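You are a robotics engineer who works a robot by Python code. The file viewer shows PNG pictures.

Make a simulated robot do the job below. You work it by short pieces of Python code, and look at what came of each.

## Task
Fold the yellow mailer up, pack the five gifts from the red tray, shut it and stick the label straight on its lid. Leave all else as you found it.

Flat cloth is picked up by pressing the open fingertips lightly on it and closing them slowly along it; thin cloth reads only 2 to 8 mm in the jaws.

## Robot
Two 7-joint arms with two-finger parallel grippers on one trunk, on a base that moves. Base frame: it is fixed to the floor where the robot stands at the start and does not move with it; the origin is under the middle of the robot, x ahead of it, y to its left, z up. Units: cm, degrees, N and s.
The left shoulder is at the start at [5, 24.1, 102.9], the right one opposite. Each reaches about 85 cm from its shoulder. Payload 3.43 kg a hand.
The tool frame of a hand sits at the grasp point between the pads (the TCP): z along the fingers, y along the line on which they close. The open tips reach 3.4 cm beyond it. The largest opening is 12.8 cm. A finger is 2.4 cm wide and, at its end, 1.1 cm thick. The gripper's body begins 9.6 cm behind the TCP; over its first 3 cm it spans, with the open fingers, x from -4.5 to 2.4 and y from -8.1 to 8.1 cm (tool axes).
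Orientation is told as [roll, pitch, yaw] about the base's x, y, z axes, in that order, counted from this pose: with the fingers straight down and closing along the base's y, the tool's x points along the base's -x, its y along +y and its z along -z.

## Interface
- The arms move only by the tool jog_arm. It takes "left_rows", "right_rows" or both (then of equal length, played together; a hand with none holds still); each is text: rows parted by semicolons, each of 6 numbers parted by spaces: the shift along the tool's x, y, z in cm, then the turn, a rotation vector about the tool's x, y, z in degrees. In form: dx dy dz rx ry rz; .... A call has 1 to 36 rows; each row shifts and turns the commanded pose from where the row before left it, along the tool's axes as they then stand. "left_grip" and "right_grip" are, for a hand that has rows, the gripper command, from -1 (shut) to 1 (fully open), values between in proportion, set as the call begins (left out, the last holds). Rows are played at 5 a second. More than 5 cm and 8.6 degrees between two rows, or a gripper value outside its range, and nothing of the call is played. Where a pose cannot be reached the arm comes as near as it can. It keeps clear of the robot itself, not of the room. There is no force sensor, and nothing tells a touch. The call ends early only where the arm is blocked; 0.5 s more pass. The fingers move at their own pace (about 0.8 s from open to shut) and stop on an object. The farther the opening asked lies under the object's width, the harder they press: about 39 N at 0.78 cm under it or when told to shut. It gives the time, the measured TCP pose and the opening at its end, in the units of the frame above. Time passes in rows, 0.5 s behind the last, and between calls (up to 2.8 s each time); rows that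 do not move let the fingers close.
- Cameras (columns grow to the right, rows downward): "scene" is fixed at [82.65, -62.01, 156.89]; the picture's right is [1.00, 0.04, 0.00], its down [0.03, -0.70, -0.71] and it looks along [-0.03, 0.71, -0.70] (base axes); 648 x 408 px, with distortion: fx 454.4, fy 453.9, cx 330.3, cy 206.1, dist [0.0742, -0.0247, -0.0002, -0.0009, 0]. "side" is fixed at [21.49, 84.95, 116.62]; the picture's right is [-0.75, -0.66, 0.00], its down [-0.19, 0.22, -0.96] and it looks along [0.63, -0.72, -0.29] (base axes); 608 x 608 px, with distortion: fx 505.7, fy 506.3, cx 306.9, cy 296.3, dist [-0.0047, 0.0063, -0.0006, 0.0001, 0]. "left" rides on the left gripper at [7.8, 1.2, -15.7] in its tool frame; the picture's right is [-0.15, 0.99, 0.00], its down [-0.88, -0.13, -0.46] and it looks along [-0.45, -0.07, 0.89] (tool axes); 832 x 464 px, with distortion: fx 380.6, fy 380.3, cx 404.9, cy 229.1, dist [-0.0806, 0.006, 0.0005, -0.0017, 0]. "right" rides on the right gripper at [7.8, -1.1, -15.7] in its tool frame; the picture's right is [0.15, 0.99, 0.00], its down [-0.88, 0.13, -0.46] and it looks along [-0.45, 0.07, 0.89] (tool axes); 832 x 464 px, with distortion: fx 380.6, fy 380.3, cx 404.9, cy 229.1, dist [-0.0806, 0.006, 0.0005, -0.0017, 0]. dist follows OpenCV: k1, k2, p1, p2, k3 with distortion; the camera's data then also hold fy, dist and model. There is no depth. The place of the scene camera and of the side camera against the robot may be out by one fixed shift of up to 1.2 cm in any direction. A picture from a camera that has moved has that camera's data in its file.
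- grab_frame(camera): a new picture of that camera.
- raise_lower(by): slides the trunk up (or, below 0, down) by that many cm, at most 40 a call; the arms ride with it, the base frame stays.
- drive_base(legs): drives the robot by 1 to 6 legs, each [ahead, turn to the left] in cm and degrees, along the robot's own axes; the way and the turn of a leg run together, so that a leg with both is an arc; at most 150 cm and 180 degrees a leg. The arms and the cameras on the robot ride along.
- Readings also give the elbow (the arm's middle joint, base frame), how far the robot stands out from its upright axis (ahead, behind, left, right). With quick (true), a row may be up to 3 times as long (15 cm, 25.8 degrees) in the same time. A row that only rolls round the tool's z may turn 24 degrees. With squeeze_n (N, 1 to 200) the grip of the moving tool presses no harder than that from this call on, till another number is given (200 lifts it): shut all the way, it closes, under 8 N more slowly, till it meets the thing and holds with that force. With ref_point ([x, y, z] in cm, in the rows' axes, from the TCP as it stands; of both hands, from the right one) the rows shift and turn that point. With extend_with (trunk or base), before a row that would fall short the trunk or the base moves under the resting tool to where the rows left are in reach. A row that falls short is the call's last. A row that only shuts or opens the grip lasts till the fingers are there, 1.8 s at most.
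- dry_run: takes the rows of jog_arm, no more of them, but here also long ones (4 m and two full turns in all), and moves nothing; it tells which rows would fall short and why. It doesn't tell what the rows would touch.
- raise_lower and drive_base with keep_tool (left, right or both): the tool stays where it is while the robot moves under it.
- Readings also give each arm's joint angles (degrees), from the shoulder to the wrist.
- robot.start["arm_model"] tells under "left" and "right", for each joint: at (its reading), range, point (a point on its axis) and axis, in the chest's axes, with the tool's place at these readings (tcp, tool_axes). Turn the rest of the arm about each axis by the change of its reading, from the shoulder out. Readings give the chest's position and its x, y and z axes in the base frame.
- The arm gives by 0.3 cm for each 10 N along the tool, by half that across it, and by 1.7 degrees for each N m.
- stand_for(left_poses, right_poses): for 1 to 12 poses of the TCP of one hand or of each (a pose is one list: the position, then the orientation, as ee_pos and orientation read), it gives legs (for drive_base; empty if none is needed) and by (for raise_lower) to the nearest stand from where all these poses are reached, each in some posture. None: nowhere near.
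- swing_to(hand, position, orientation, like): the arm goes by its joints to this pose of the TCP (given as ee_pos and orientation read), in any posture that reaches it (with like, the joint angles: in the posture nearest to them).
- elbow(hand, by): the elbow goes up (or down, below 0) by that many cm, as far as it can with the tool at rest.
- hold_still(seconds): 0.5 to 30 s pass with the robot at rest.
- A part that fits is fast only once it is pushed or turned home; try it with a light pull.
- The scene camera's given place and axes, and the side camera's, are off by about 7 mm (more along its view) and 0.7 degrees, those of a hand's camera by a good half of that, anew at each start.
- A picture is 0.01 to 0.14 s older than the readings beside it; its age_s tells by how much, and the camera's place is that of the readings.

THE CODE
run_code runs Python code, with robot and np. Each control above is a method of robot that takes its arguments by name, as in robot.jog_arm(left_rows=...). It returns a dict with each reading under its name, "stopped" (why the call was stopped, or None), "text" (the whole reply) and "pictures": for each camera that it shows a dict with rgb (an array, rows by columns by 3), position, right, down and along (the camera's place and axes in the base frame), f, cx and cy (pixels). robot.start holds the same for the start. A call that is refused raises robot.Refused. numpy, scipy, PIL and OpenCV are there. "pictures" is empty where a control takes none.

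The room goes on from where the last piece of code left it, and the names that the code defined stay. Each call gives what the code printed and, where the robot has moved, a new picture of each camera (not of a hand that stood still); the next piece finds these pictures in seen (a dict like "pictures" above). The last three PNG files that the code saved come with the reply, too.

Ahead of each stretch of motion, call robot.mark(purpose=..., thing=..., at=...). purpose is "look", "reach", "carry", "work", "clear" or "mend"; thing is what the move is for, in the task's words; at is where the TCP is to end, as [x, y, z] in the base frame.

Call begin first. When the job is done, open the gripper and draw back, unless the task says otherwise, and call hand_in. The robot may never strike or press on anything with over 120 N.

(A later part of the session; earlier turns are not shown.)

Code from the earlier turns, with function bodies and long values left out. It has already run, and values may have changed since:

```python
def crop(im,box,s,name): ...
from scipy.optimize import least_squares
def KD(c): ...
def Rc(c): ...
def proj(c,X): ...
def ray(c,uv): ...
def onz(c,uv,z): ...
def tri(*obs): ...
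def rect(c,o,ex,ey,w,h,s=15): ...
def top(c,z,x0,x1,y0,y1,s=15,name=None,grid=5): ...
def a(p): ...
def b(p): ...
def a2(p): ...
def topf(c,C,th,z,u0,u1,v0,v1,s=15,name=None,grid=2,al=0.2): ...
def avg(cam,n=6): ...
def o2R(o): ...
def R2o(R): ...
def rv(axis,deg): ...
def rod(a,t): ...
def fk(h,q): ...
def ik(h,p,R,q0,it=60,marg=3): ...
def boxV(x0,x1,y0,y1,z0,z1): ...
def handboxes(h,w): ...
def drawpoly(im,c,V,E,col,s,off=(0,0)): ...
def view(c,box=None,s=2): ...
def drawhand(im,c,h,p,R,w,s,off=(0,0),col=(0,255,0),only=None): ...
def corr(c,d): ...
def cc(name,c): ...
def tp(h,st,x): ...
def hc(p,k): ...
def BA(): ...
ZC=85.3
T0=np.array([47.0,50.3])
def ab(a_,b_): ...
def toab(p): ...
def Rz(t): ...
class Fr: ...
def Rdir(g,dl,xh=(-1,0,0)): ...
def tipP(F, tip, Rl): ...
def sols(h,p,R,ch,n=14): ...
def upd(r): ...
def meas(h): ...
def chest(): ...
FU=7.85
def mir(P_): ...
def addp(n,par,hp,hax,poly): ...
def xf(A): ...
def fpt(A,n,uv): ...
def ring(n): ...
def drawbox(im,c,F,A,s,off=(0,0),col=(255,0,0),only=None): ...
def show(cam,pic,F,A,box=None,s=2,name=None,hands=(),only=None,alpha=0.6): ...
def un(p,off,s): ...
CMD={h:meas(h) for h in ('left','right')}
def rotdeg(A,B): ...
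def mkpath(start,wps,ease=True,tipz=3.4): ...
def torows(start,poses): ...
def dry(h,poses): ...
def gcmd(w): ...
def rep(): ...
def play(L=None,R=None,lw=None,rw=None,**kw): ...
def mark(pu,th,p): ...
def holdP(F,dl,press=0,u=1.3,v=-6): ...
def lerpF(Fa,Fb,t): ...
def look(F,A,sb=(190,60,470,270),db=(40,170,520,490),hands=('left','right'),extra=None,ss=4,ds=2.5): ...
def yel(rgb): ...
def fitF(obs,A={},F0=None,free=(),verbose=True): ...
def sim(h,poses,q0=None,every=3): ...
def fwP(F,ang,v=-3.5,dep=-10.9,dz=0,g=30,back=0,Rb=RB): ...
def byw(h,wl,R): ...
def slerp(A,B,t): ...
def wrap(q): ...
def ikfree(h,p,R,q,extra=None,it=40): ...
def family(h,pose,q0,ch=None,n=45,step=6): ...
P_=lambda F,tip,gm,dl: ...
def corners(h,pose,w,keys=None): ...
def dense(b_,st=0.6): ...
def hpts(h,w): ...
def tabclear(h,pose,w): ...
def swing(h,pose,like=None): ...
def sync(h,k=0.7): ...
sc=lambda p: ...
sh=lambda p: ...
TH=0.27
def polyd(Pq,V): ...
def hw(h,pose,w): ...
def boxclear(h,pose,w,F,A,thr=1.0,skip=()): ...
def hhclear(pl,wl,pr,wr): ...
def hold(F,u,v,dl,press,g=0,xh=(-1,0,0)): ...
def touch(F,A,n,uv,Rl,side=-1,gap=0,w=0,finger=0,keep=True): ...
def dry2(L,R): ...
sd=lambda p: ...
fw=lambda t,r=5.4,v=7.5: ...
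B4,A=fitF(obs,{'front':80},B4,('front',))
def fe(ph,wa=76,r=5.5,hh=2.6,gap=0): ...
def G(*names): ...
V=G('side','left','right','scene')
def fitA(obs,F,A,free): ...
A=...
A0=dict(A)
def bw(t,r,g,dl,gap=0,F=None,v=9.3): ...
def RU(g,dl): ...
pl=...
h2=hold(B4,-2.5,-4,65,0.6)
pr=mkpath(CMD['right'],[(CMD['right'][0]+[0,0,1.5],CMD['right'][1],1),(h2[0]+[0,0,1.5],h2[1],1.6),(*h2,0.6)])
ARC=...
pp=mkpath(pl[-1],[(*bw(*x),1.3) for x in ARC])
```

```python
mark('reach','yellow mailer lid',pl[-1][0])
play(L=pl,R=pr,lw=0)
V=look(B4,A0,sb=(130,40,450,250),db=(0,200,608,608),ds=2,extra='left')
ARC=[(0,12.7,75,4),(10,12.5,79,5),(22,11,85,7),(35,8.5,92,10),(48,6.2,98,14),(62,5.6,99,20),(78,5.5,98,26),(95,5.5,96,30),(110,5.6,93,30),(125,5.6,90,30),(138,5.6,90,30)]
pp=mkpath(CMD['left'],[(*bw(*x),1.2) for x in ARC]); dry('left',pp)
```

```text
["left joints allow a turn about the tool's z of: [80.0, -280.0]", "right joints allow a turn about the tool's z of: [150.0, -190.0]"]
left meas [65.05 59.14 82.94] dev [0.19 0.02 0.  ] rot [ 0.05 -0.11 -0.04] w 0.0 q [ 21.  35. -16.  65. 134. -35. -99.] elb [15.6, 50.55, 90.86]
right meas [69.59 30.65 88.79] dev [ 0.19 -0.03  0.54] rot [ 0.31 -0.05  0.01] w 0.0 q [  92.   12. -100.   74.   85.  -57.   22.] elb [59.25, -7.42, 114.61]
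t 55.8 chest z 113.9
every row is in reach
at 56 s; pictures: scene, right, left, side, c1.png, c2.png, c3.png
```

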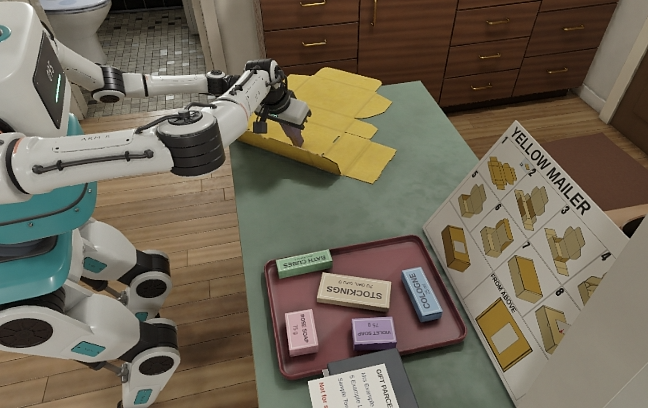

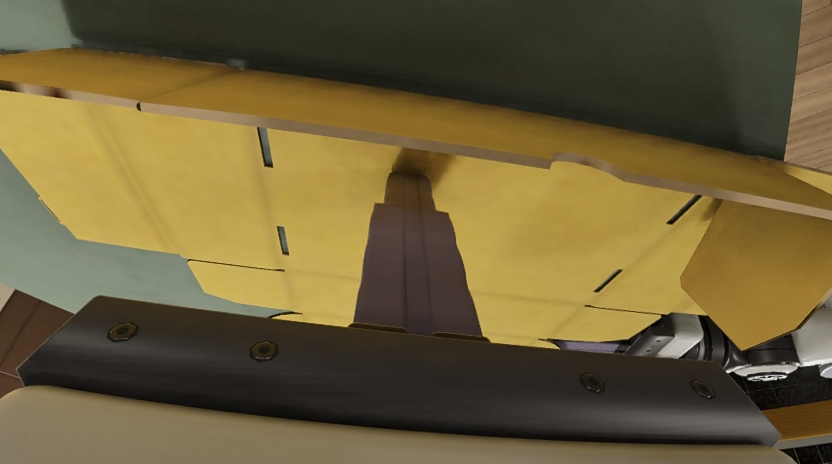

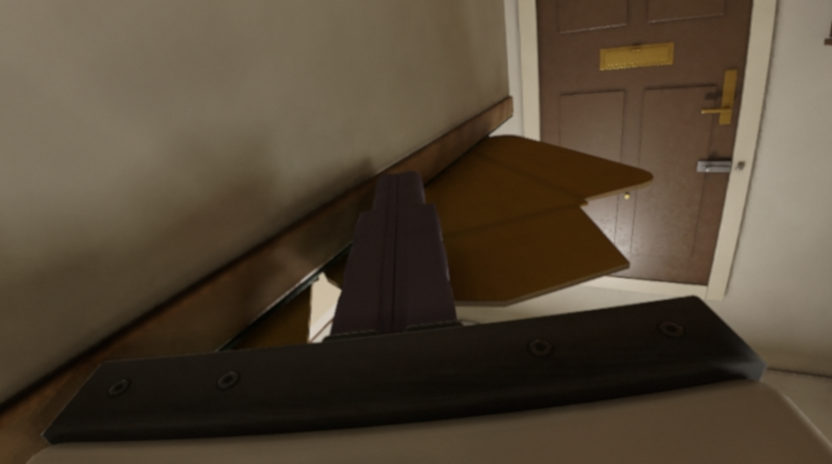

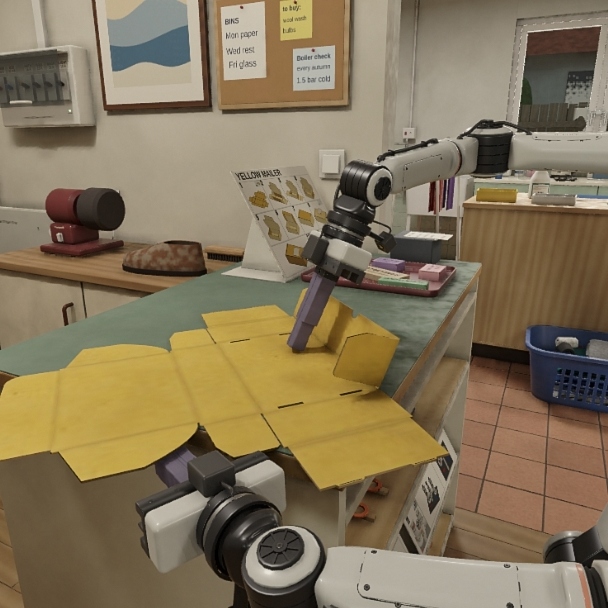

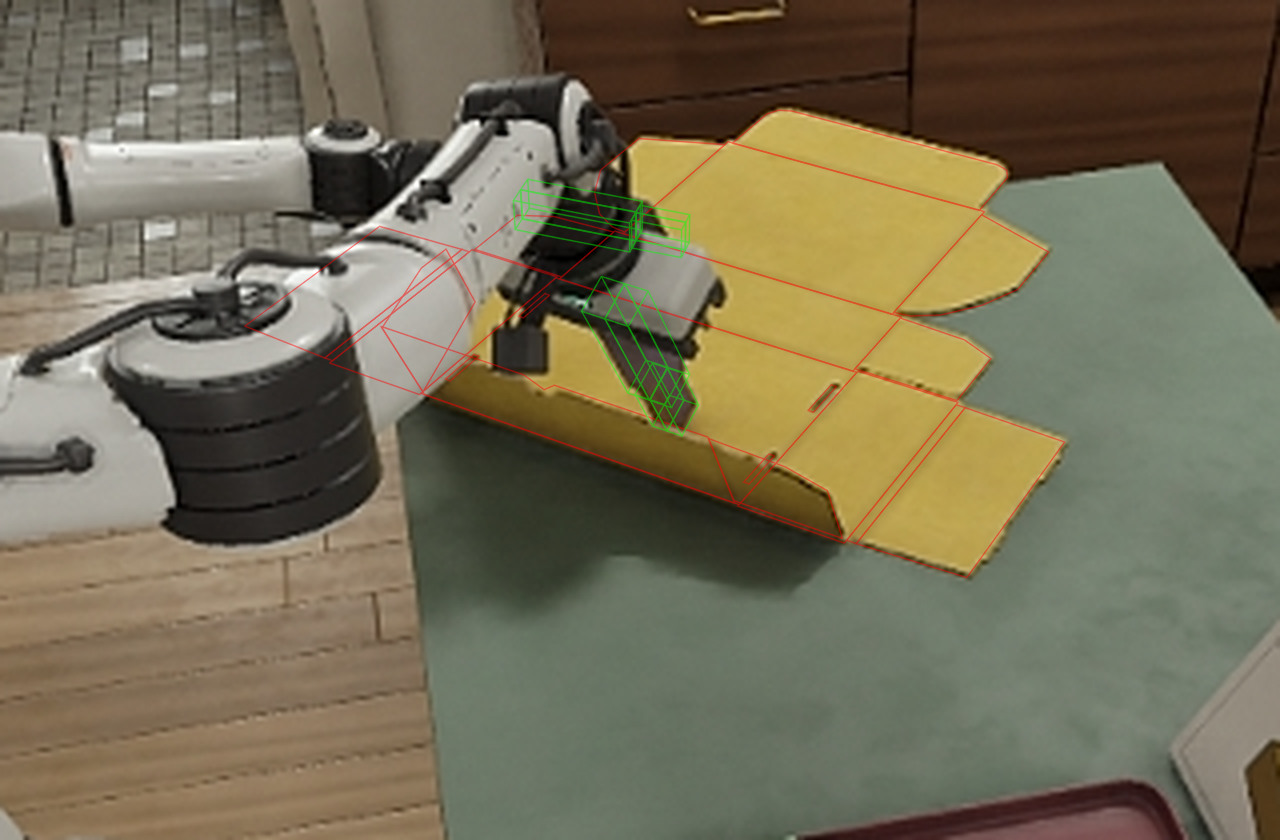

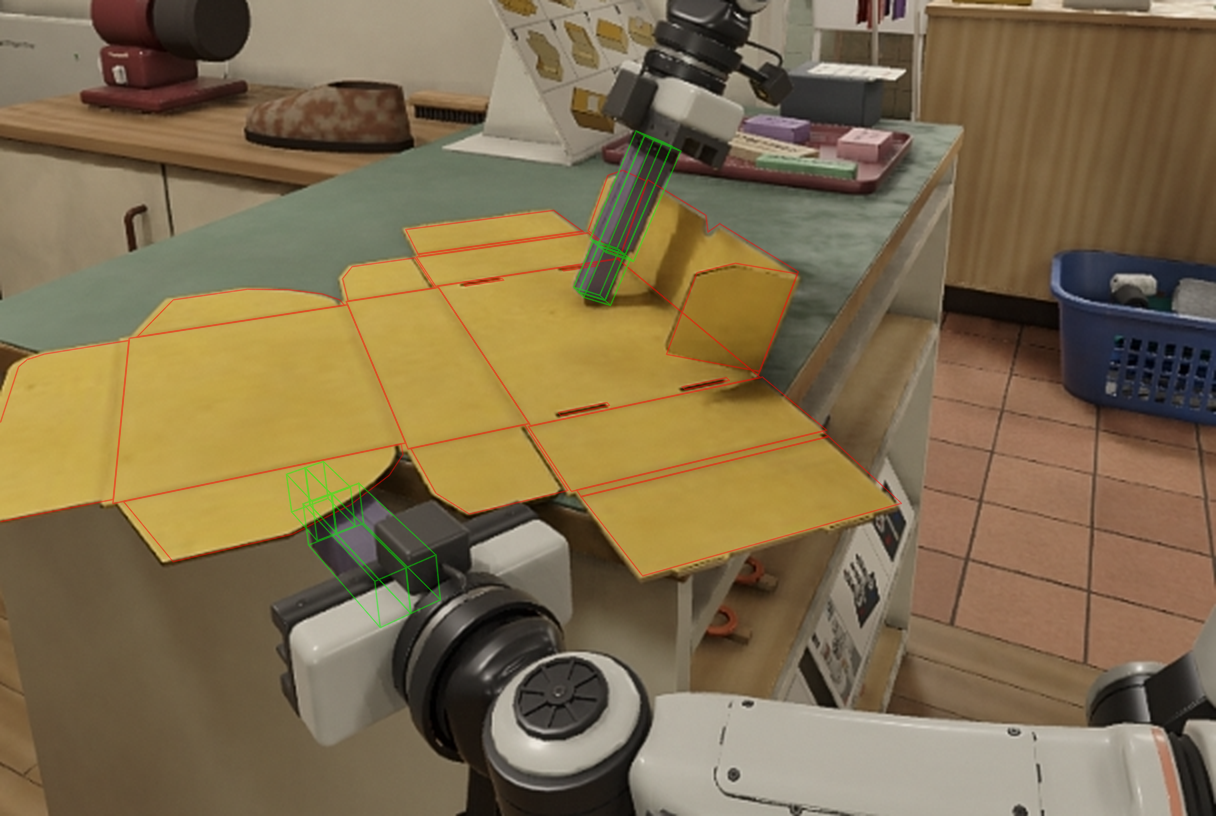

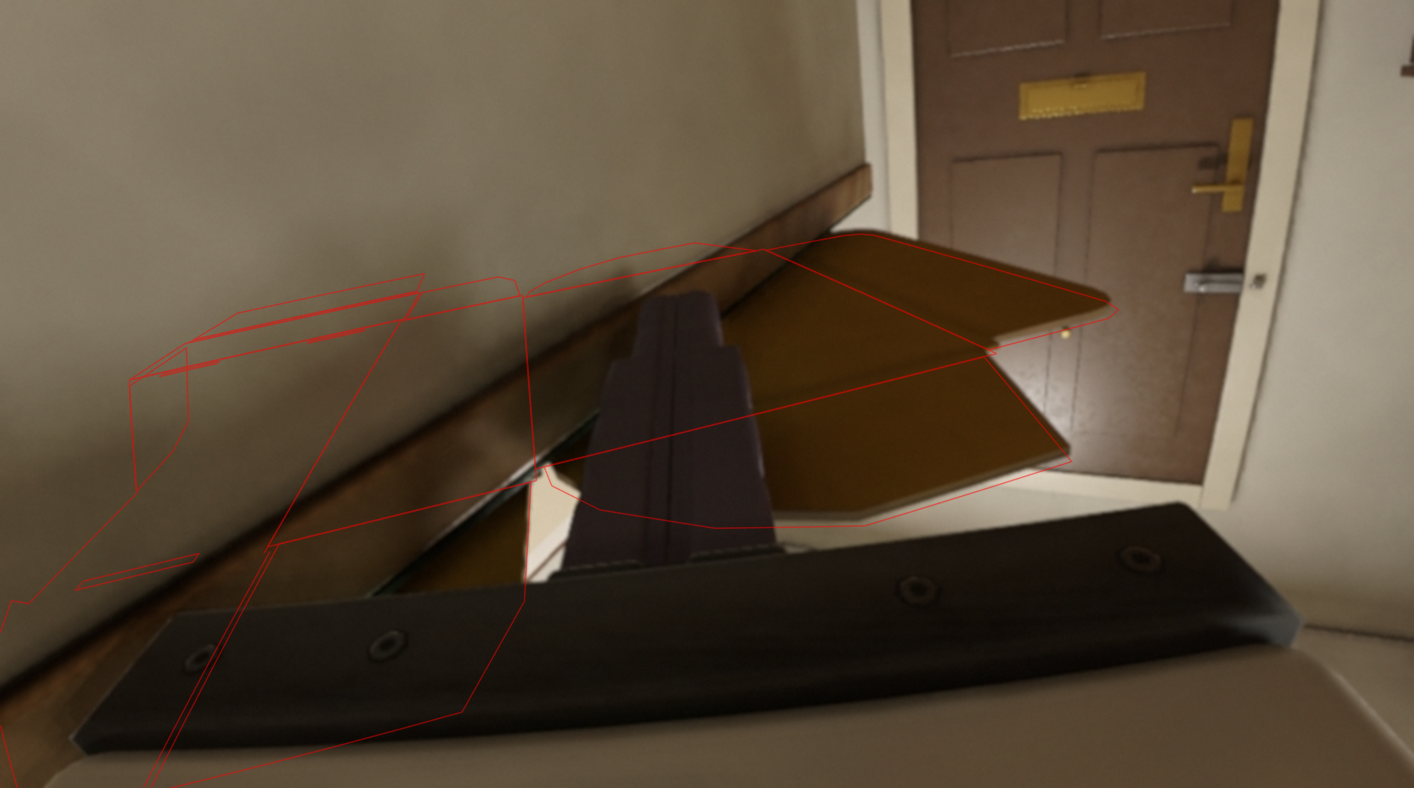

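```python
pp=mkpath(CMD['left'],[(*bw(*x),1.2) for x in ARC[:7]])
mark('work','yellow mailer back wall',bw(*ARC[-1])[0])
play(L=pp)
V=look(B4,dict(A0,back=78),sb=(130,0,450,250),db=(0,100,608,560),ds=2.2,extra='left')
```

```text
["left joints allow a turn about the tool's z of: [110.0, -260.0]"]
left meas [61.3  51.31 91.21] dev [0.11 0.26 0.1 ] rot [ 0.11 -0.07 -0.17] w 0.0 q [ 40.  58. -41.  85. 117. -47. -60.] elb [13.96, 58.7, 101.29]
right meas [69.45 30.48 88.97] dev [ 0.05 -0.2   0.72] rot [ 0.09 -0.04 -0.04] w 0.0 q [  92.   12. -100.   74.   86.  -58.   22.] elb [59.28, -7.61, 114.46]
t 59.3 chest z 113.86
at 59 s; pictures: scene, left, side, c1.png, c2.png, c3.png
```

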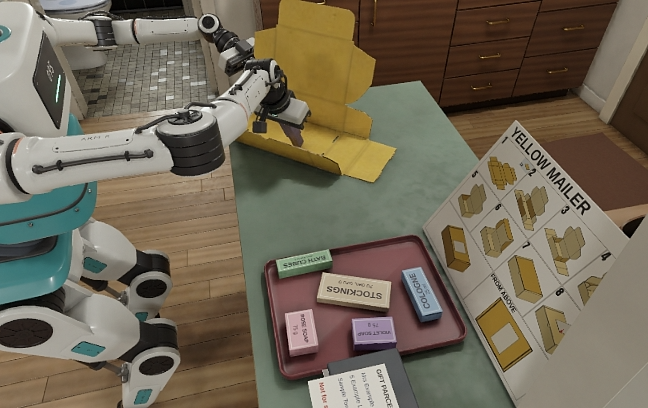

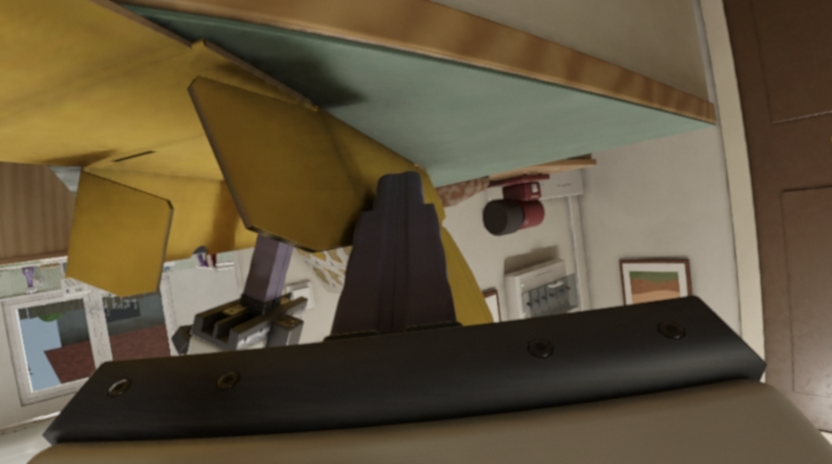

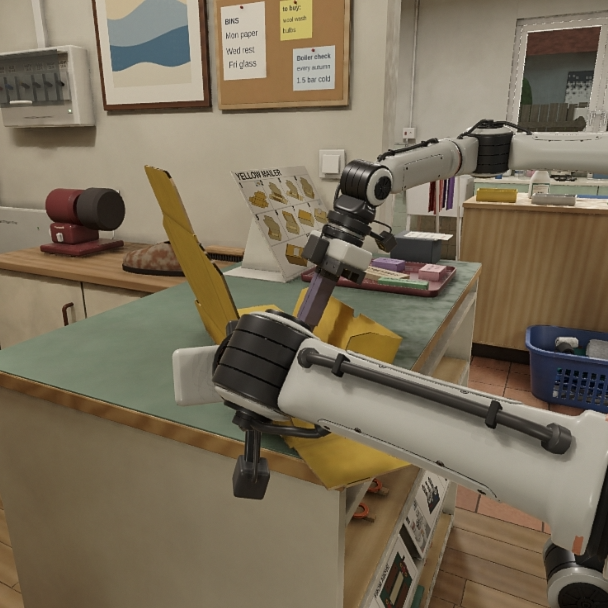

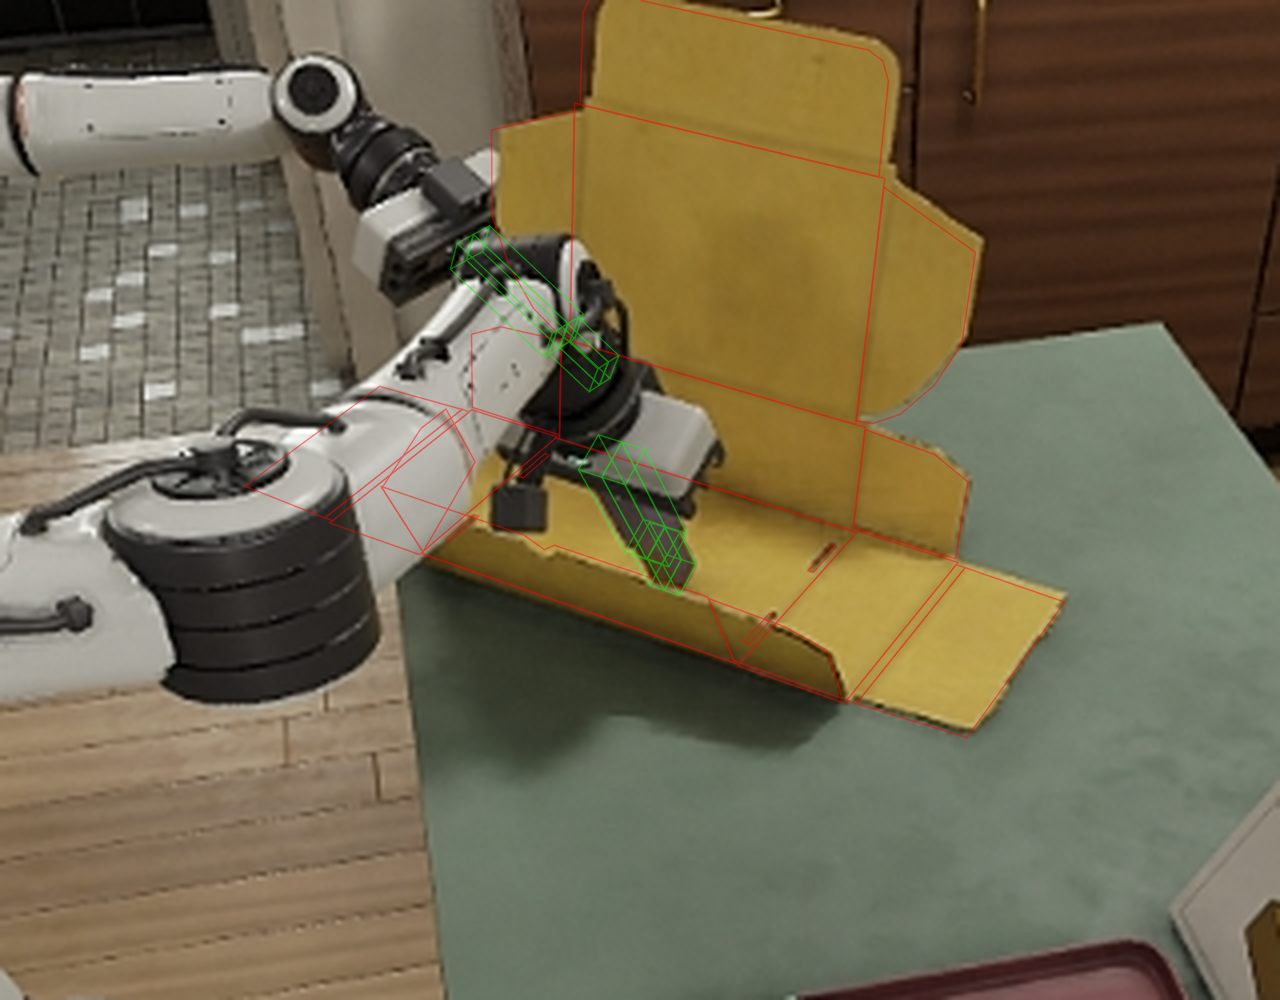

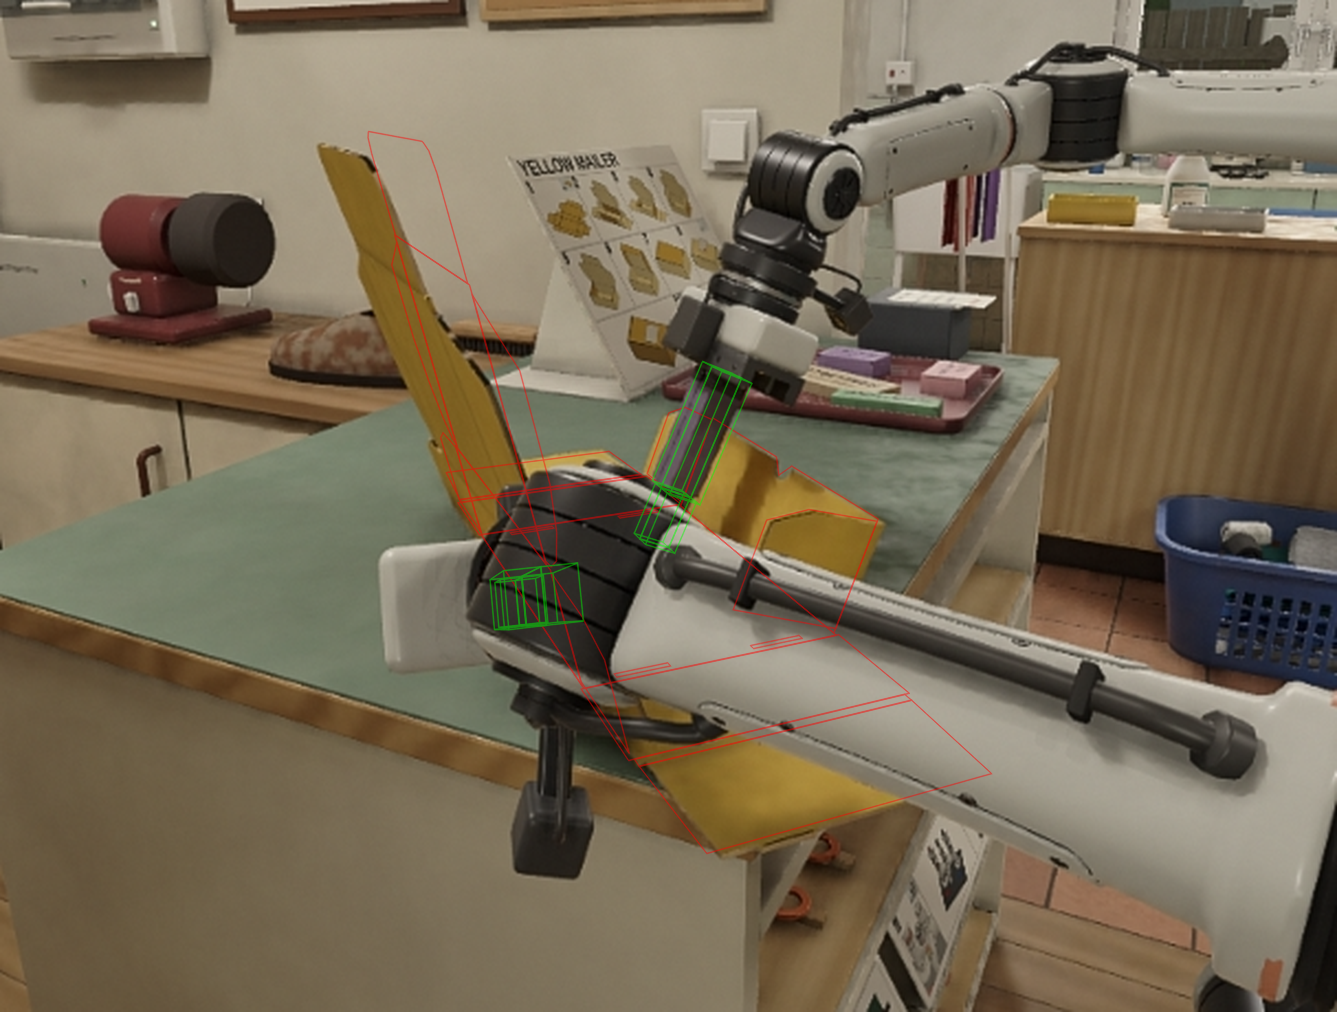

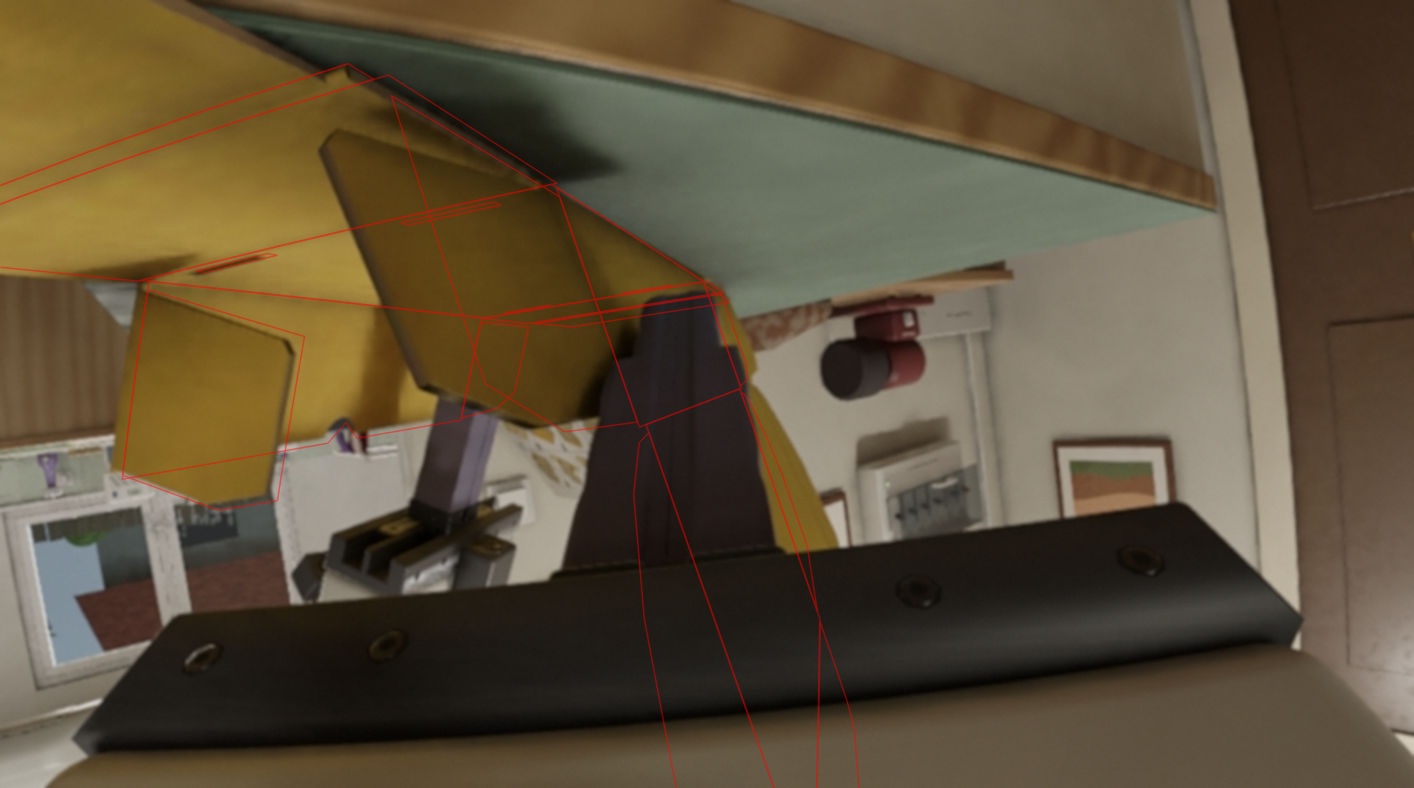

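```python
pp=mkpath(CMD['left'],[(*bw(*x),1.0) for x in ARC[7:]])
play(L=pp)
V=look(B4,dict(A0,back=138,lid=-15),sb=(130,0,450,250),db=(0,100,608,560),ds=2.2,extra='left')
```

```text
["left joints allow a turn about the tool's z of: [150.0, -190.0]"]
left meas [58.81 45.88 92.2 ] dev [0.13 0.14 0.28] rot [0.45 0.11 0.07] w 0.0 q [ 42.  67. -50. 108.  92. -33. -24.] elb [10.85, 60.08, 104.59]
right meas [69.55 30.53 88.79] dev [ 0.15 -0.15  0.54] rot [-0.17 -0.12 -0.12] w 0.0 q [  92.   12. -100.   74.   86.  -58.   22.] elb [59.28, -7.61, 114.46]
t 61.3 chest z 113.86
at 61 s; pictures: scene, left, side, c1.png, c2.png, c3.png
```

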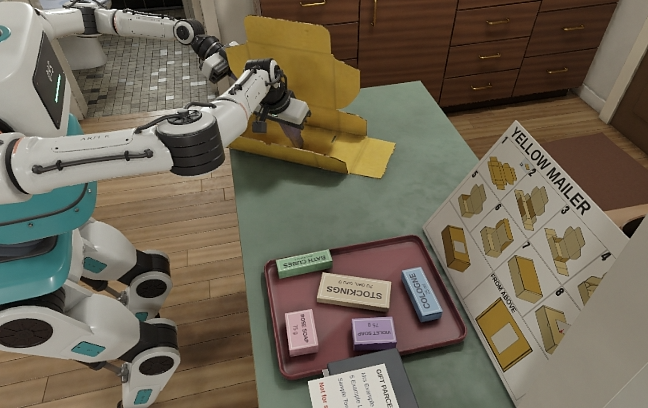

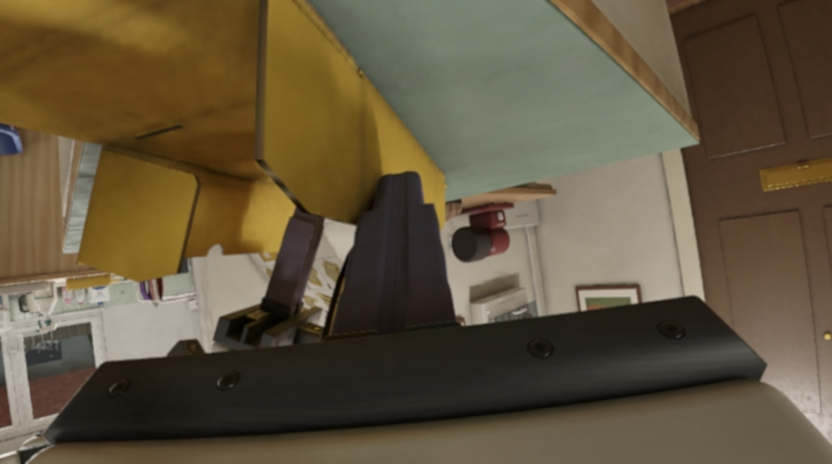

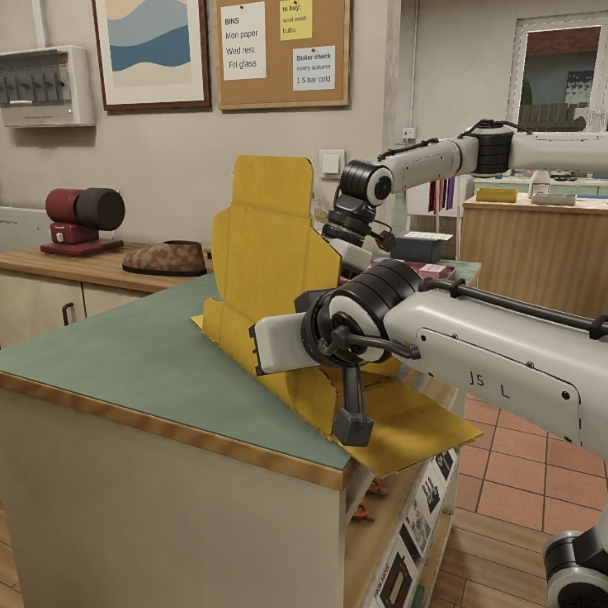

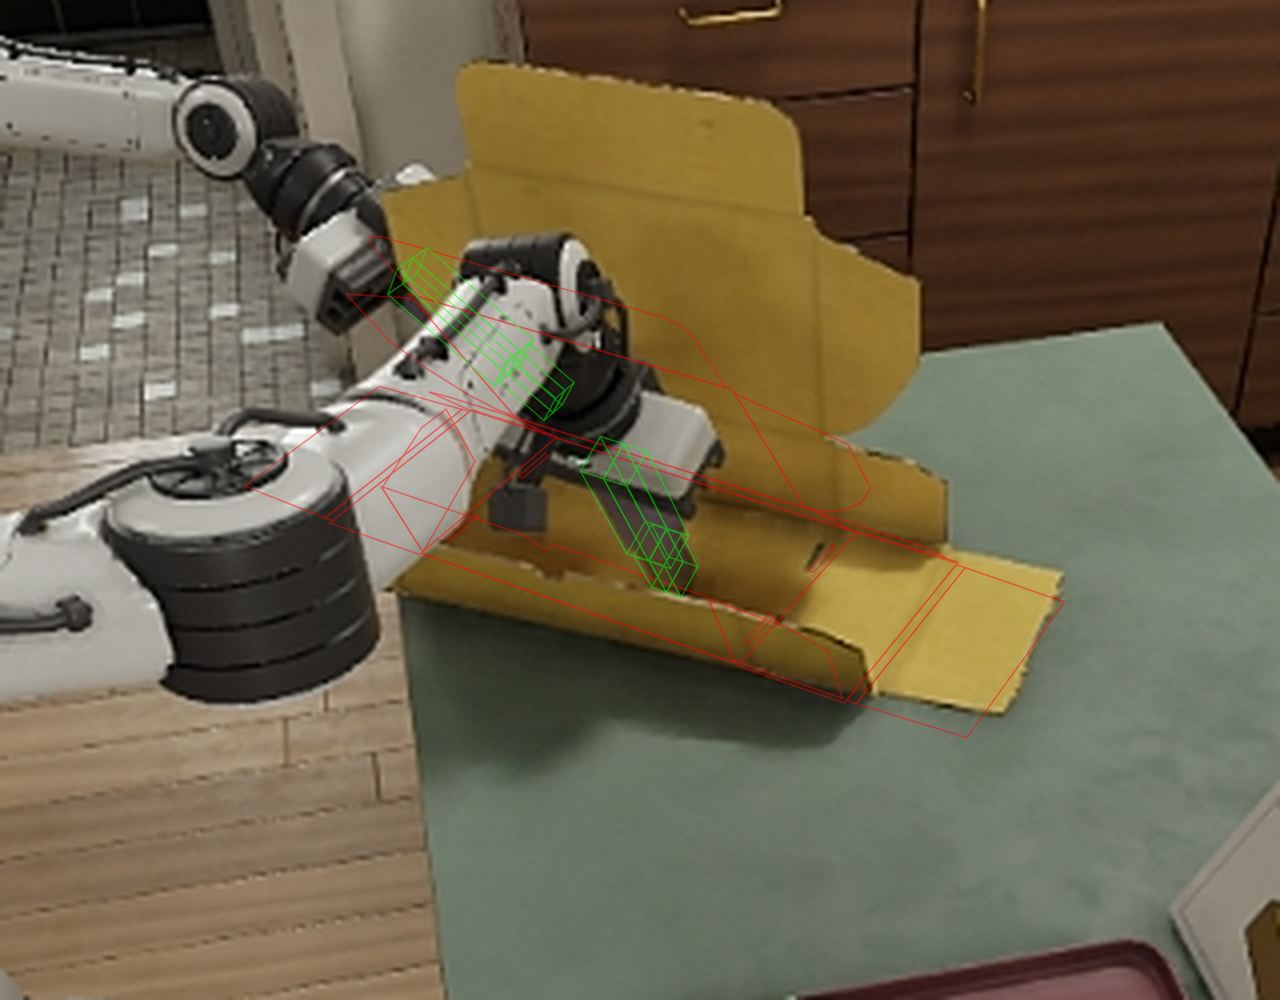

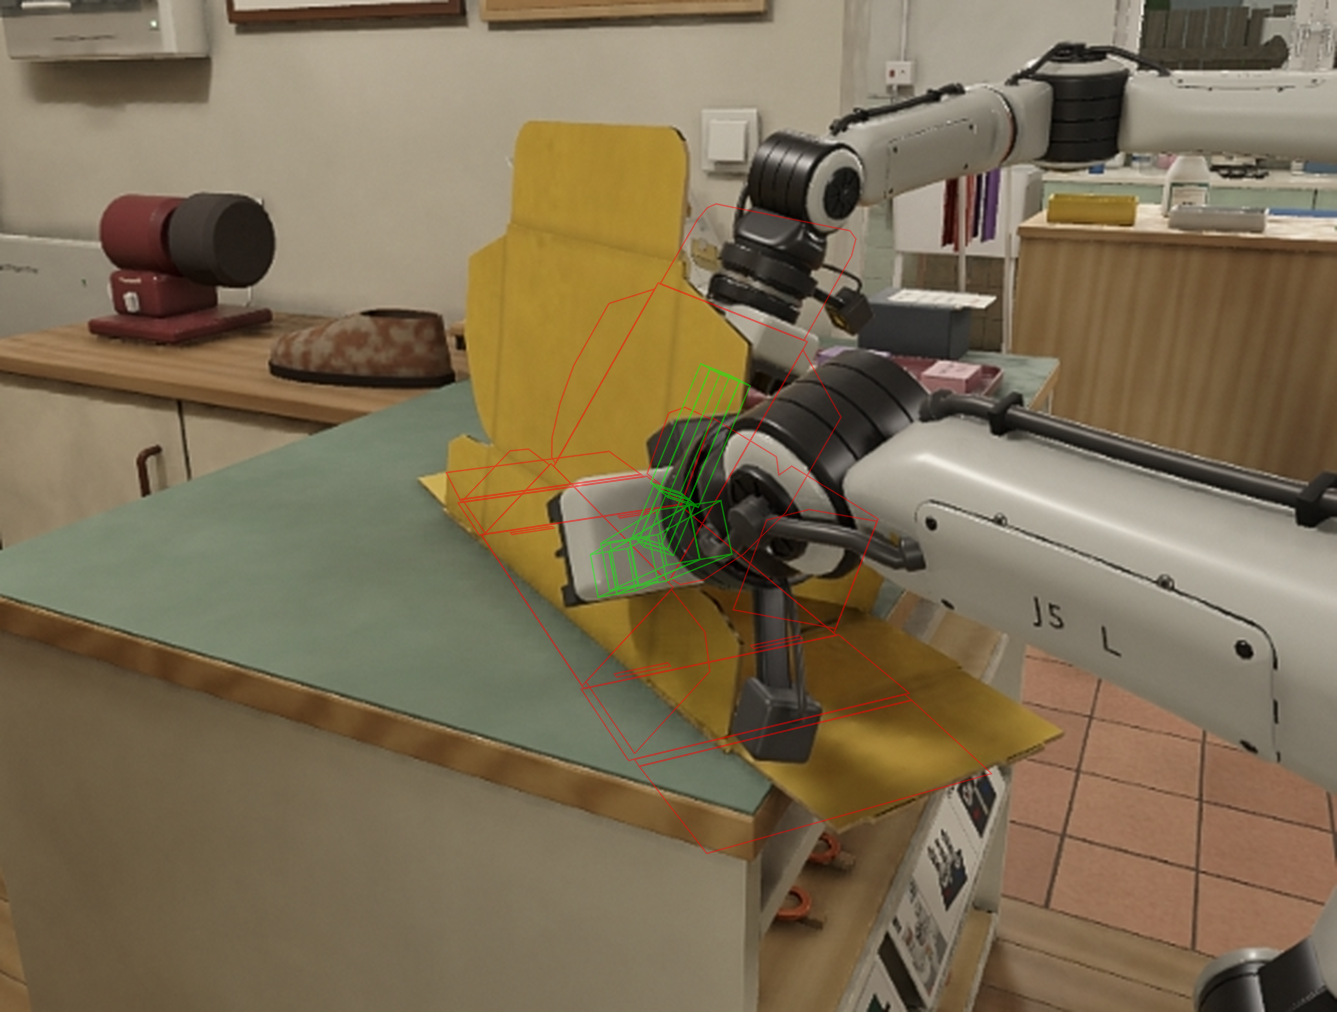

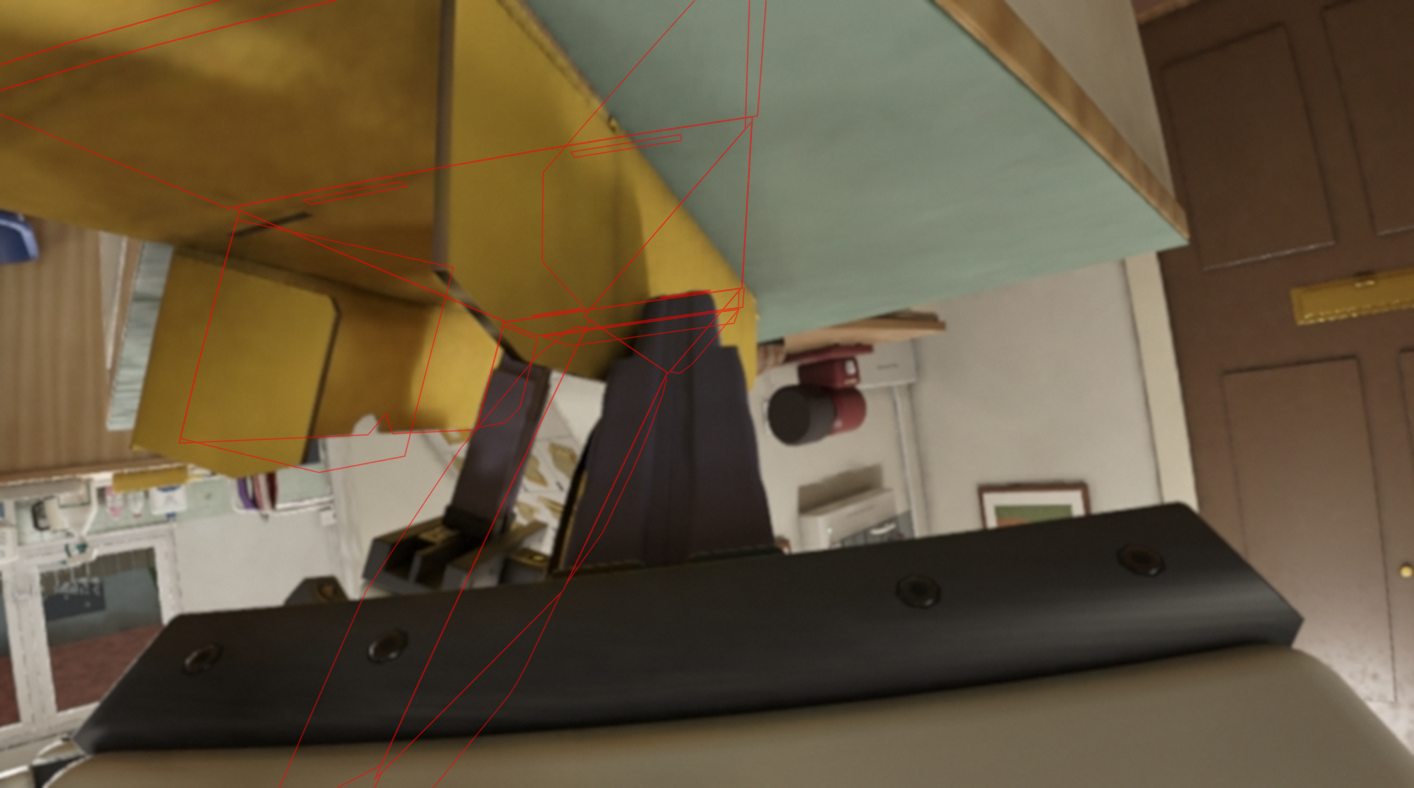

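```python
sc=lambda p:un(p,(130,0),4); sd=lambda p:un(p,(0,100),2.2)
obs=[('scene',V['scene'],'floor',(7.35,-27.1),sc((1062,573))),('scene',V['scene'],'floor',(-7.35,-27.1),sc((1001,713))),('scene',V['scene'],'floor',(4.2,-11.4),sc((815,557))),
('side',V['side'],'floor',(-7.35,27.1),sd((1062,734))),('side',V['side'],'floor',(7.35,27.1),sd((838,829))),('left',V['left'],'floor',(-4.2,11.4),sh((271,224))),
('scene',V['scene'],'back',(15.1,-11),sc((822,438))),('scene',V['scene'],'back',(13.5,-19.2),sc((946,480))),('scene',V['scene'],'lid',(30.4,-10.6),sc((805,215))),('scene',V['scene'],'lid',(30.4,10.6),sc((467,170))),('side',V['side'],'lid',(30.4,-10.6),sd((511,224))),('side',V['side'],'lid',(30.4,10.6),sd((686,262)))]
B5,A=fitF(obs,dict(A0,back=95,lid=0),B4,('back','lid'))
for h in ('left','right'): p,R=meas(h); print(B5.l(p+3.4*R[:,2]))
```

```text
Fr(c=[66.9  34.44 85.3 ], th=73.02; ab=[14.9  20.63], rel=57.4) {'back': 97.8, 'lid': -0.4} res [-0.7  0.3 -0.3  0.6 -0.3 -0.6  1.8 -2.1  0.5 -0.6  1.  -2.4 -0.1 -0.2 -0.2  0.1 -0.   1.8  0.5 -1.   1.4  0.8 -1.1  1. ]
[8.13 8.18 5.18]
[-1.55 -3.92  0.41]
at 61 s; pictures: none, as the robot has not moved
```

```python
pr=mkpath(CMD['right'],[(CMD['right'][0]+[0,0,-0.6],CMD['right'][1],0.4)])
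pp=[CMD['left']]*2+mkpath(CMD['left'],[(*bw(t,5.4,99,30,F=B5,v=8.3),0.8) for t in (108,120,132,141)])
play(L=pp,R=pr)
V=look(B5,dict(A0,back=138,lid=-15),sb=(130,0,450,250),db=(0,100,608,560),ds=2.2,extra='left')
```

```text
["left joints allow a turn about the tool's z of: [160.0, -190.0]", "right joints allow a turn about the tool's z of: [150.0, -190.0]"]
left meas [57.86 43.   92.09] dev [0.16 0.31 0.51] rot [ 0.31 -0.6   0.53] w 0.0 q [ 42.  68. -53. 114.  82. -29. -12.] elb [10.47, 60.07, 105.08]
right meas [69.53 30.5  88.77] dev [ 0.13 -0.18  1.12] rot [ 0.41 -0.3  -0.08] w 0.0 q [  92.   12. -100.   74.   85.  -57.   22.] elb [59.66, -7.66, 114.77]
t 63.6 chest z 113.97
at 64 s; pictures: scene, left, side, c1.png, c2.png, c3.png
```

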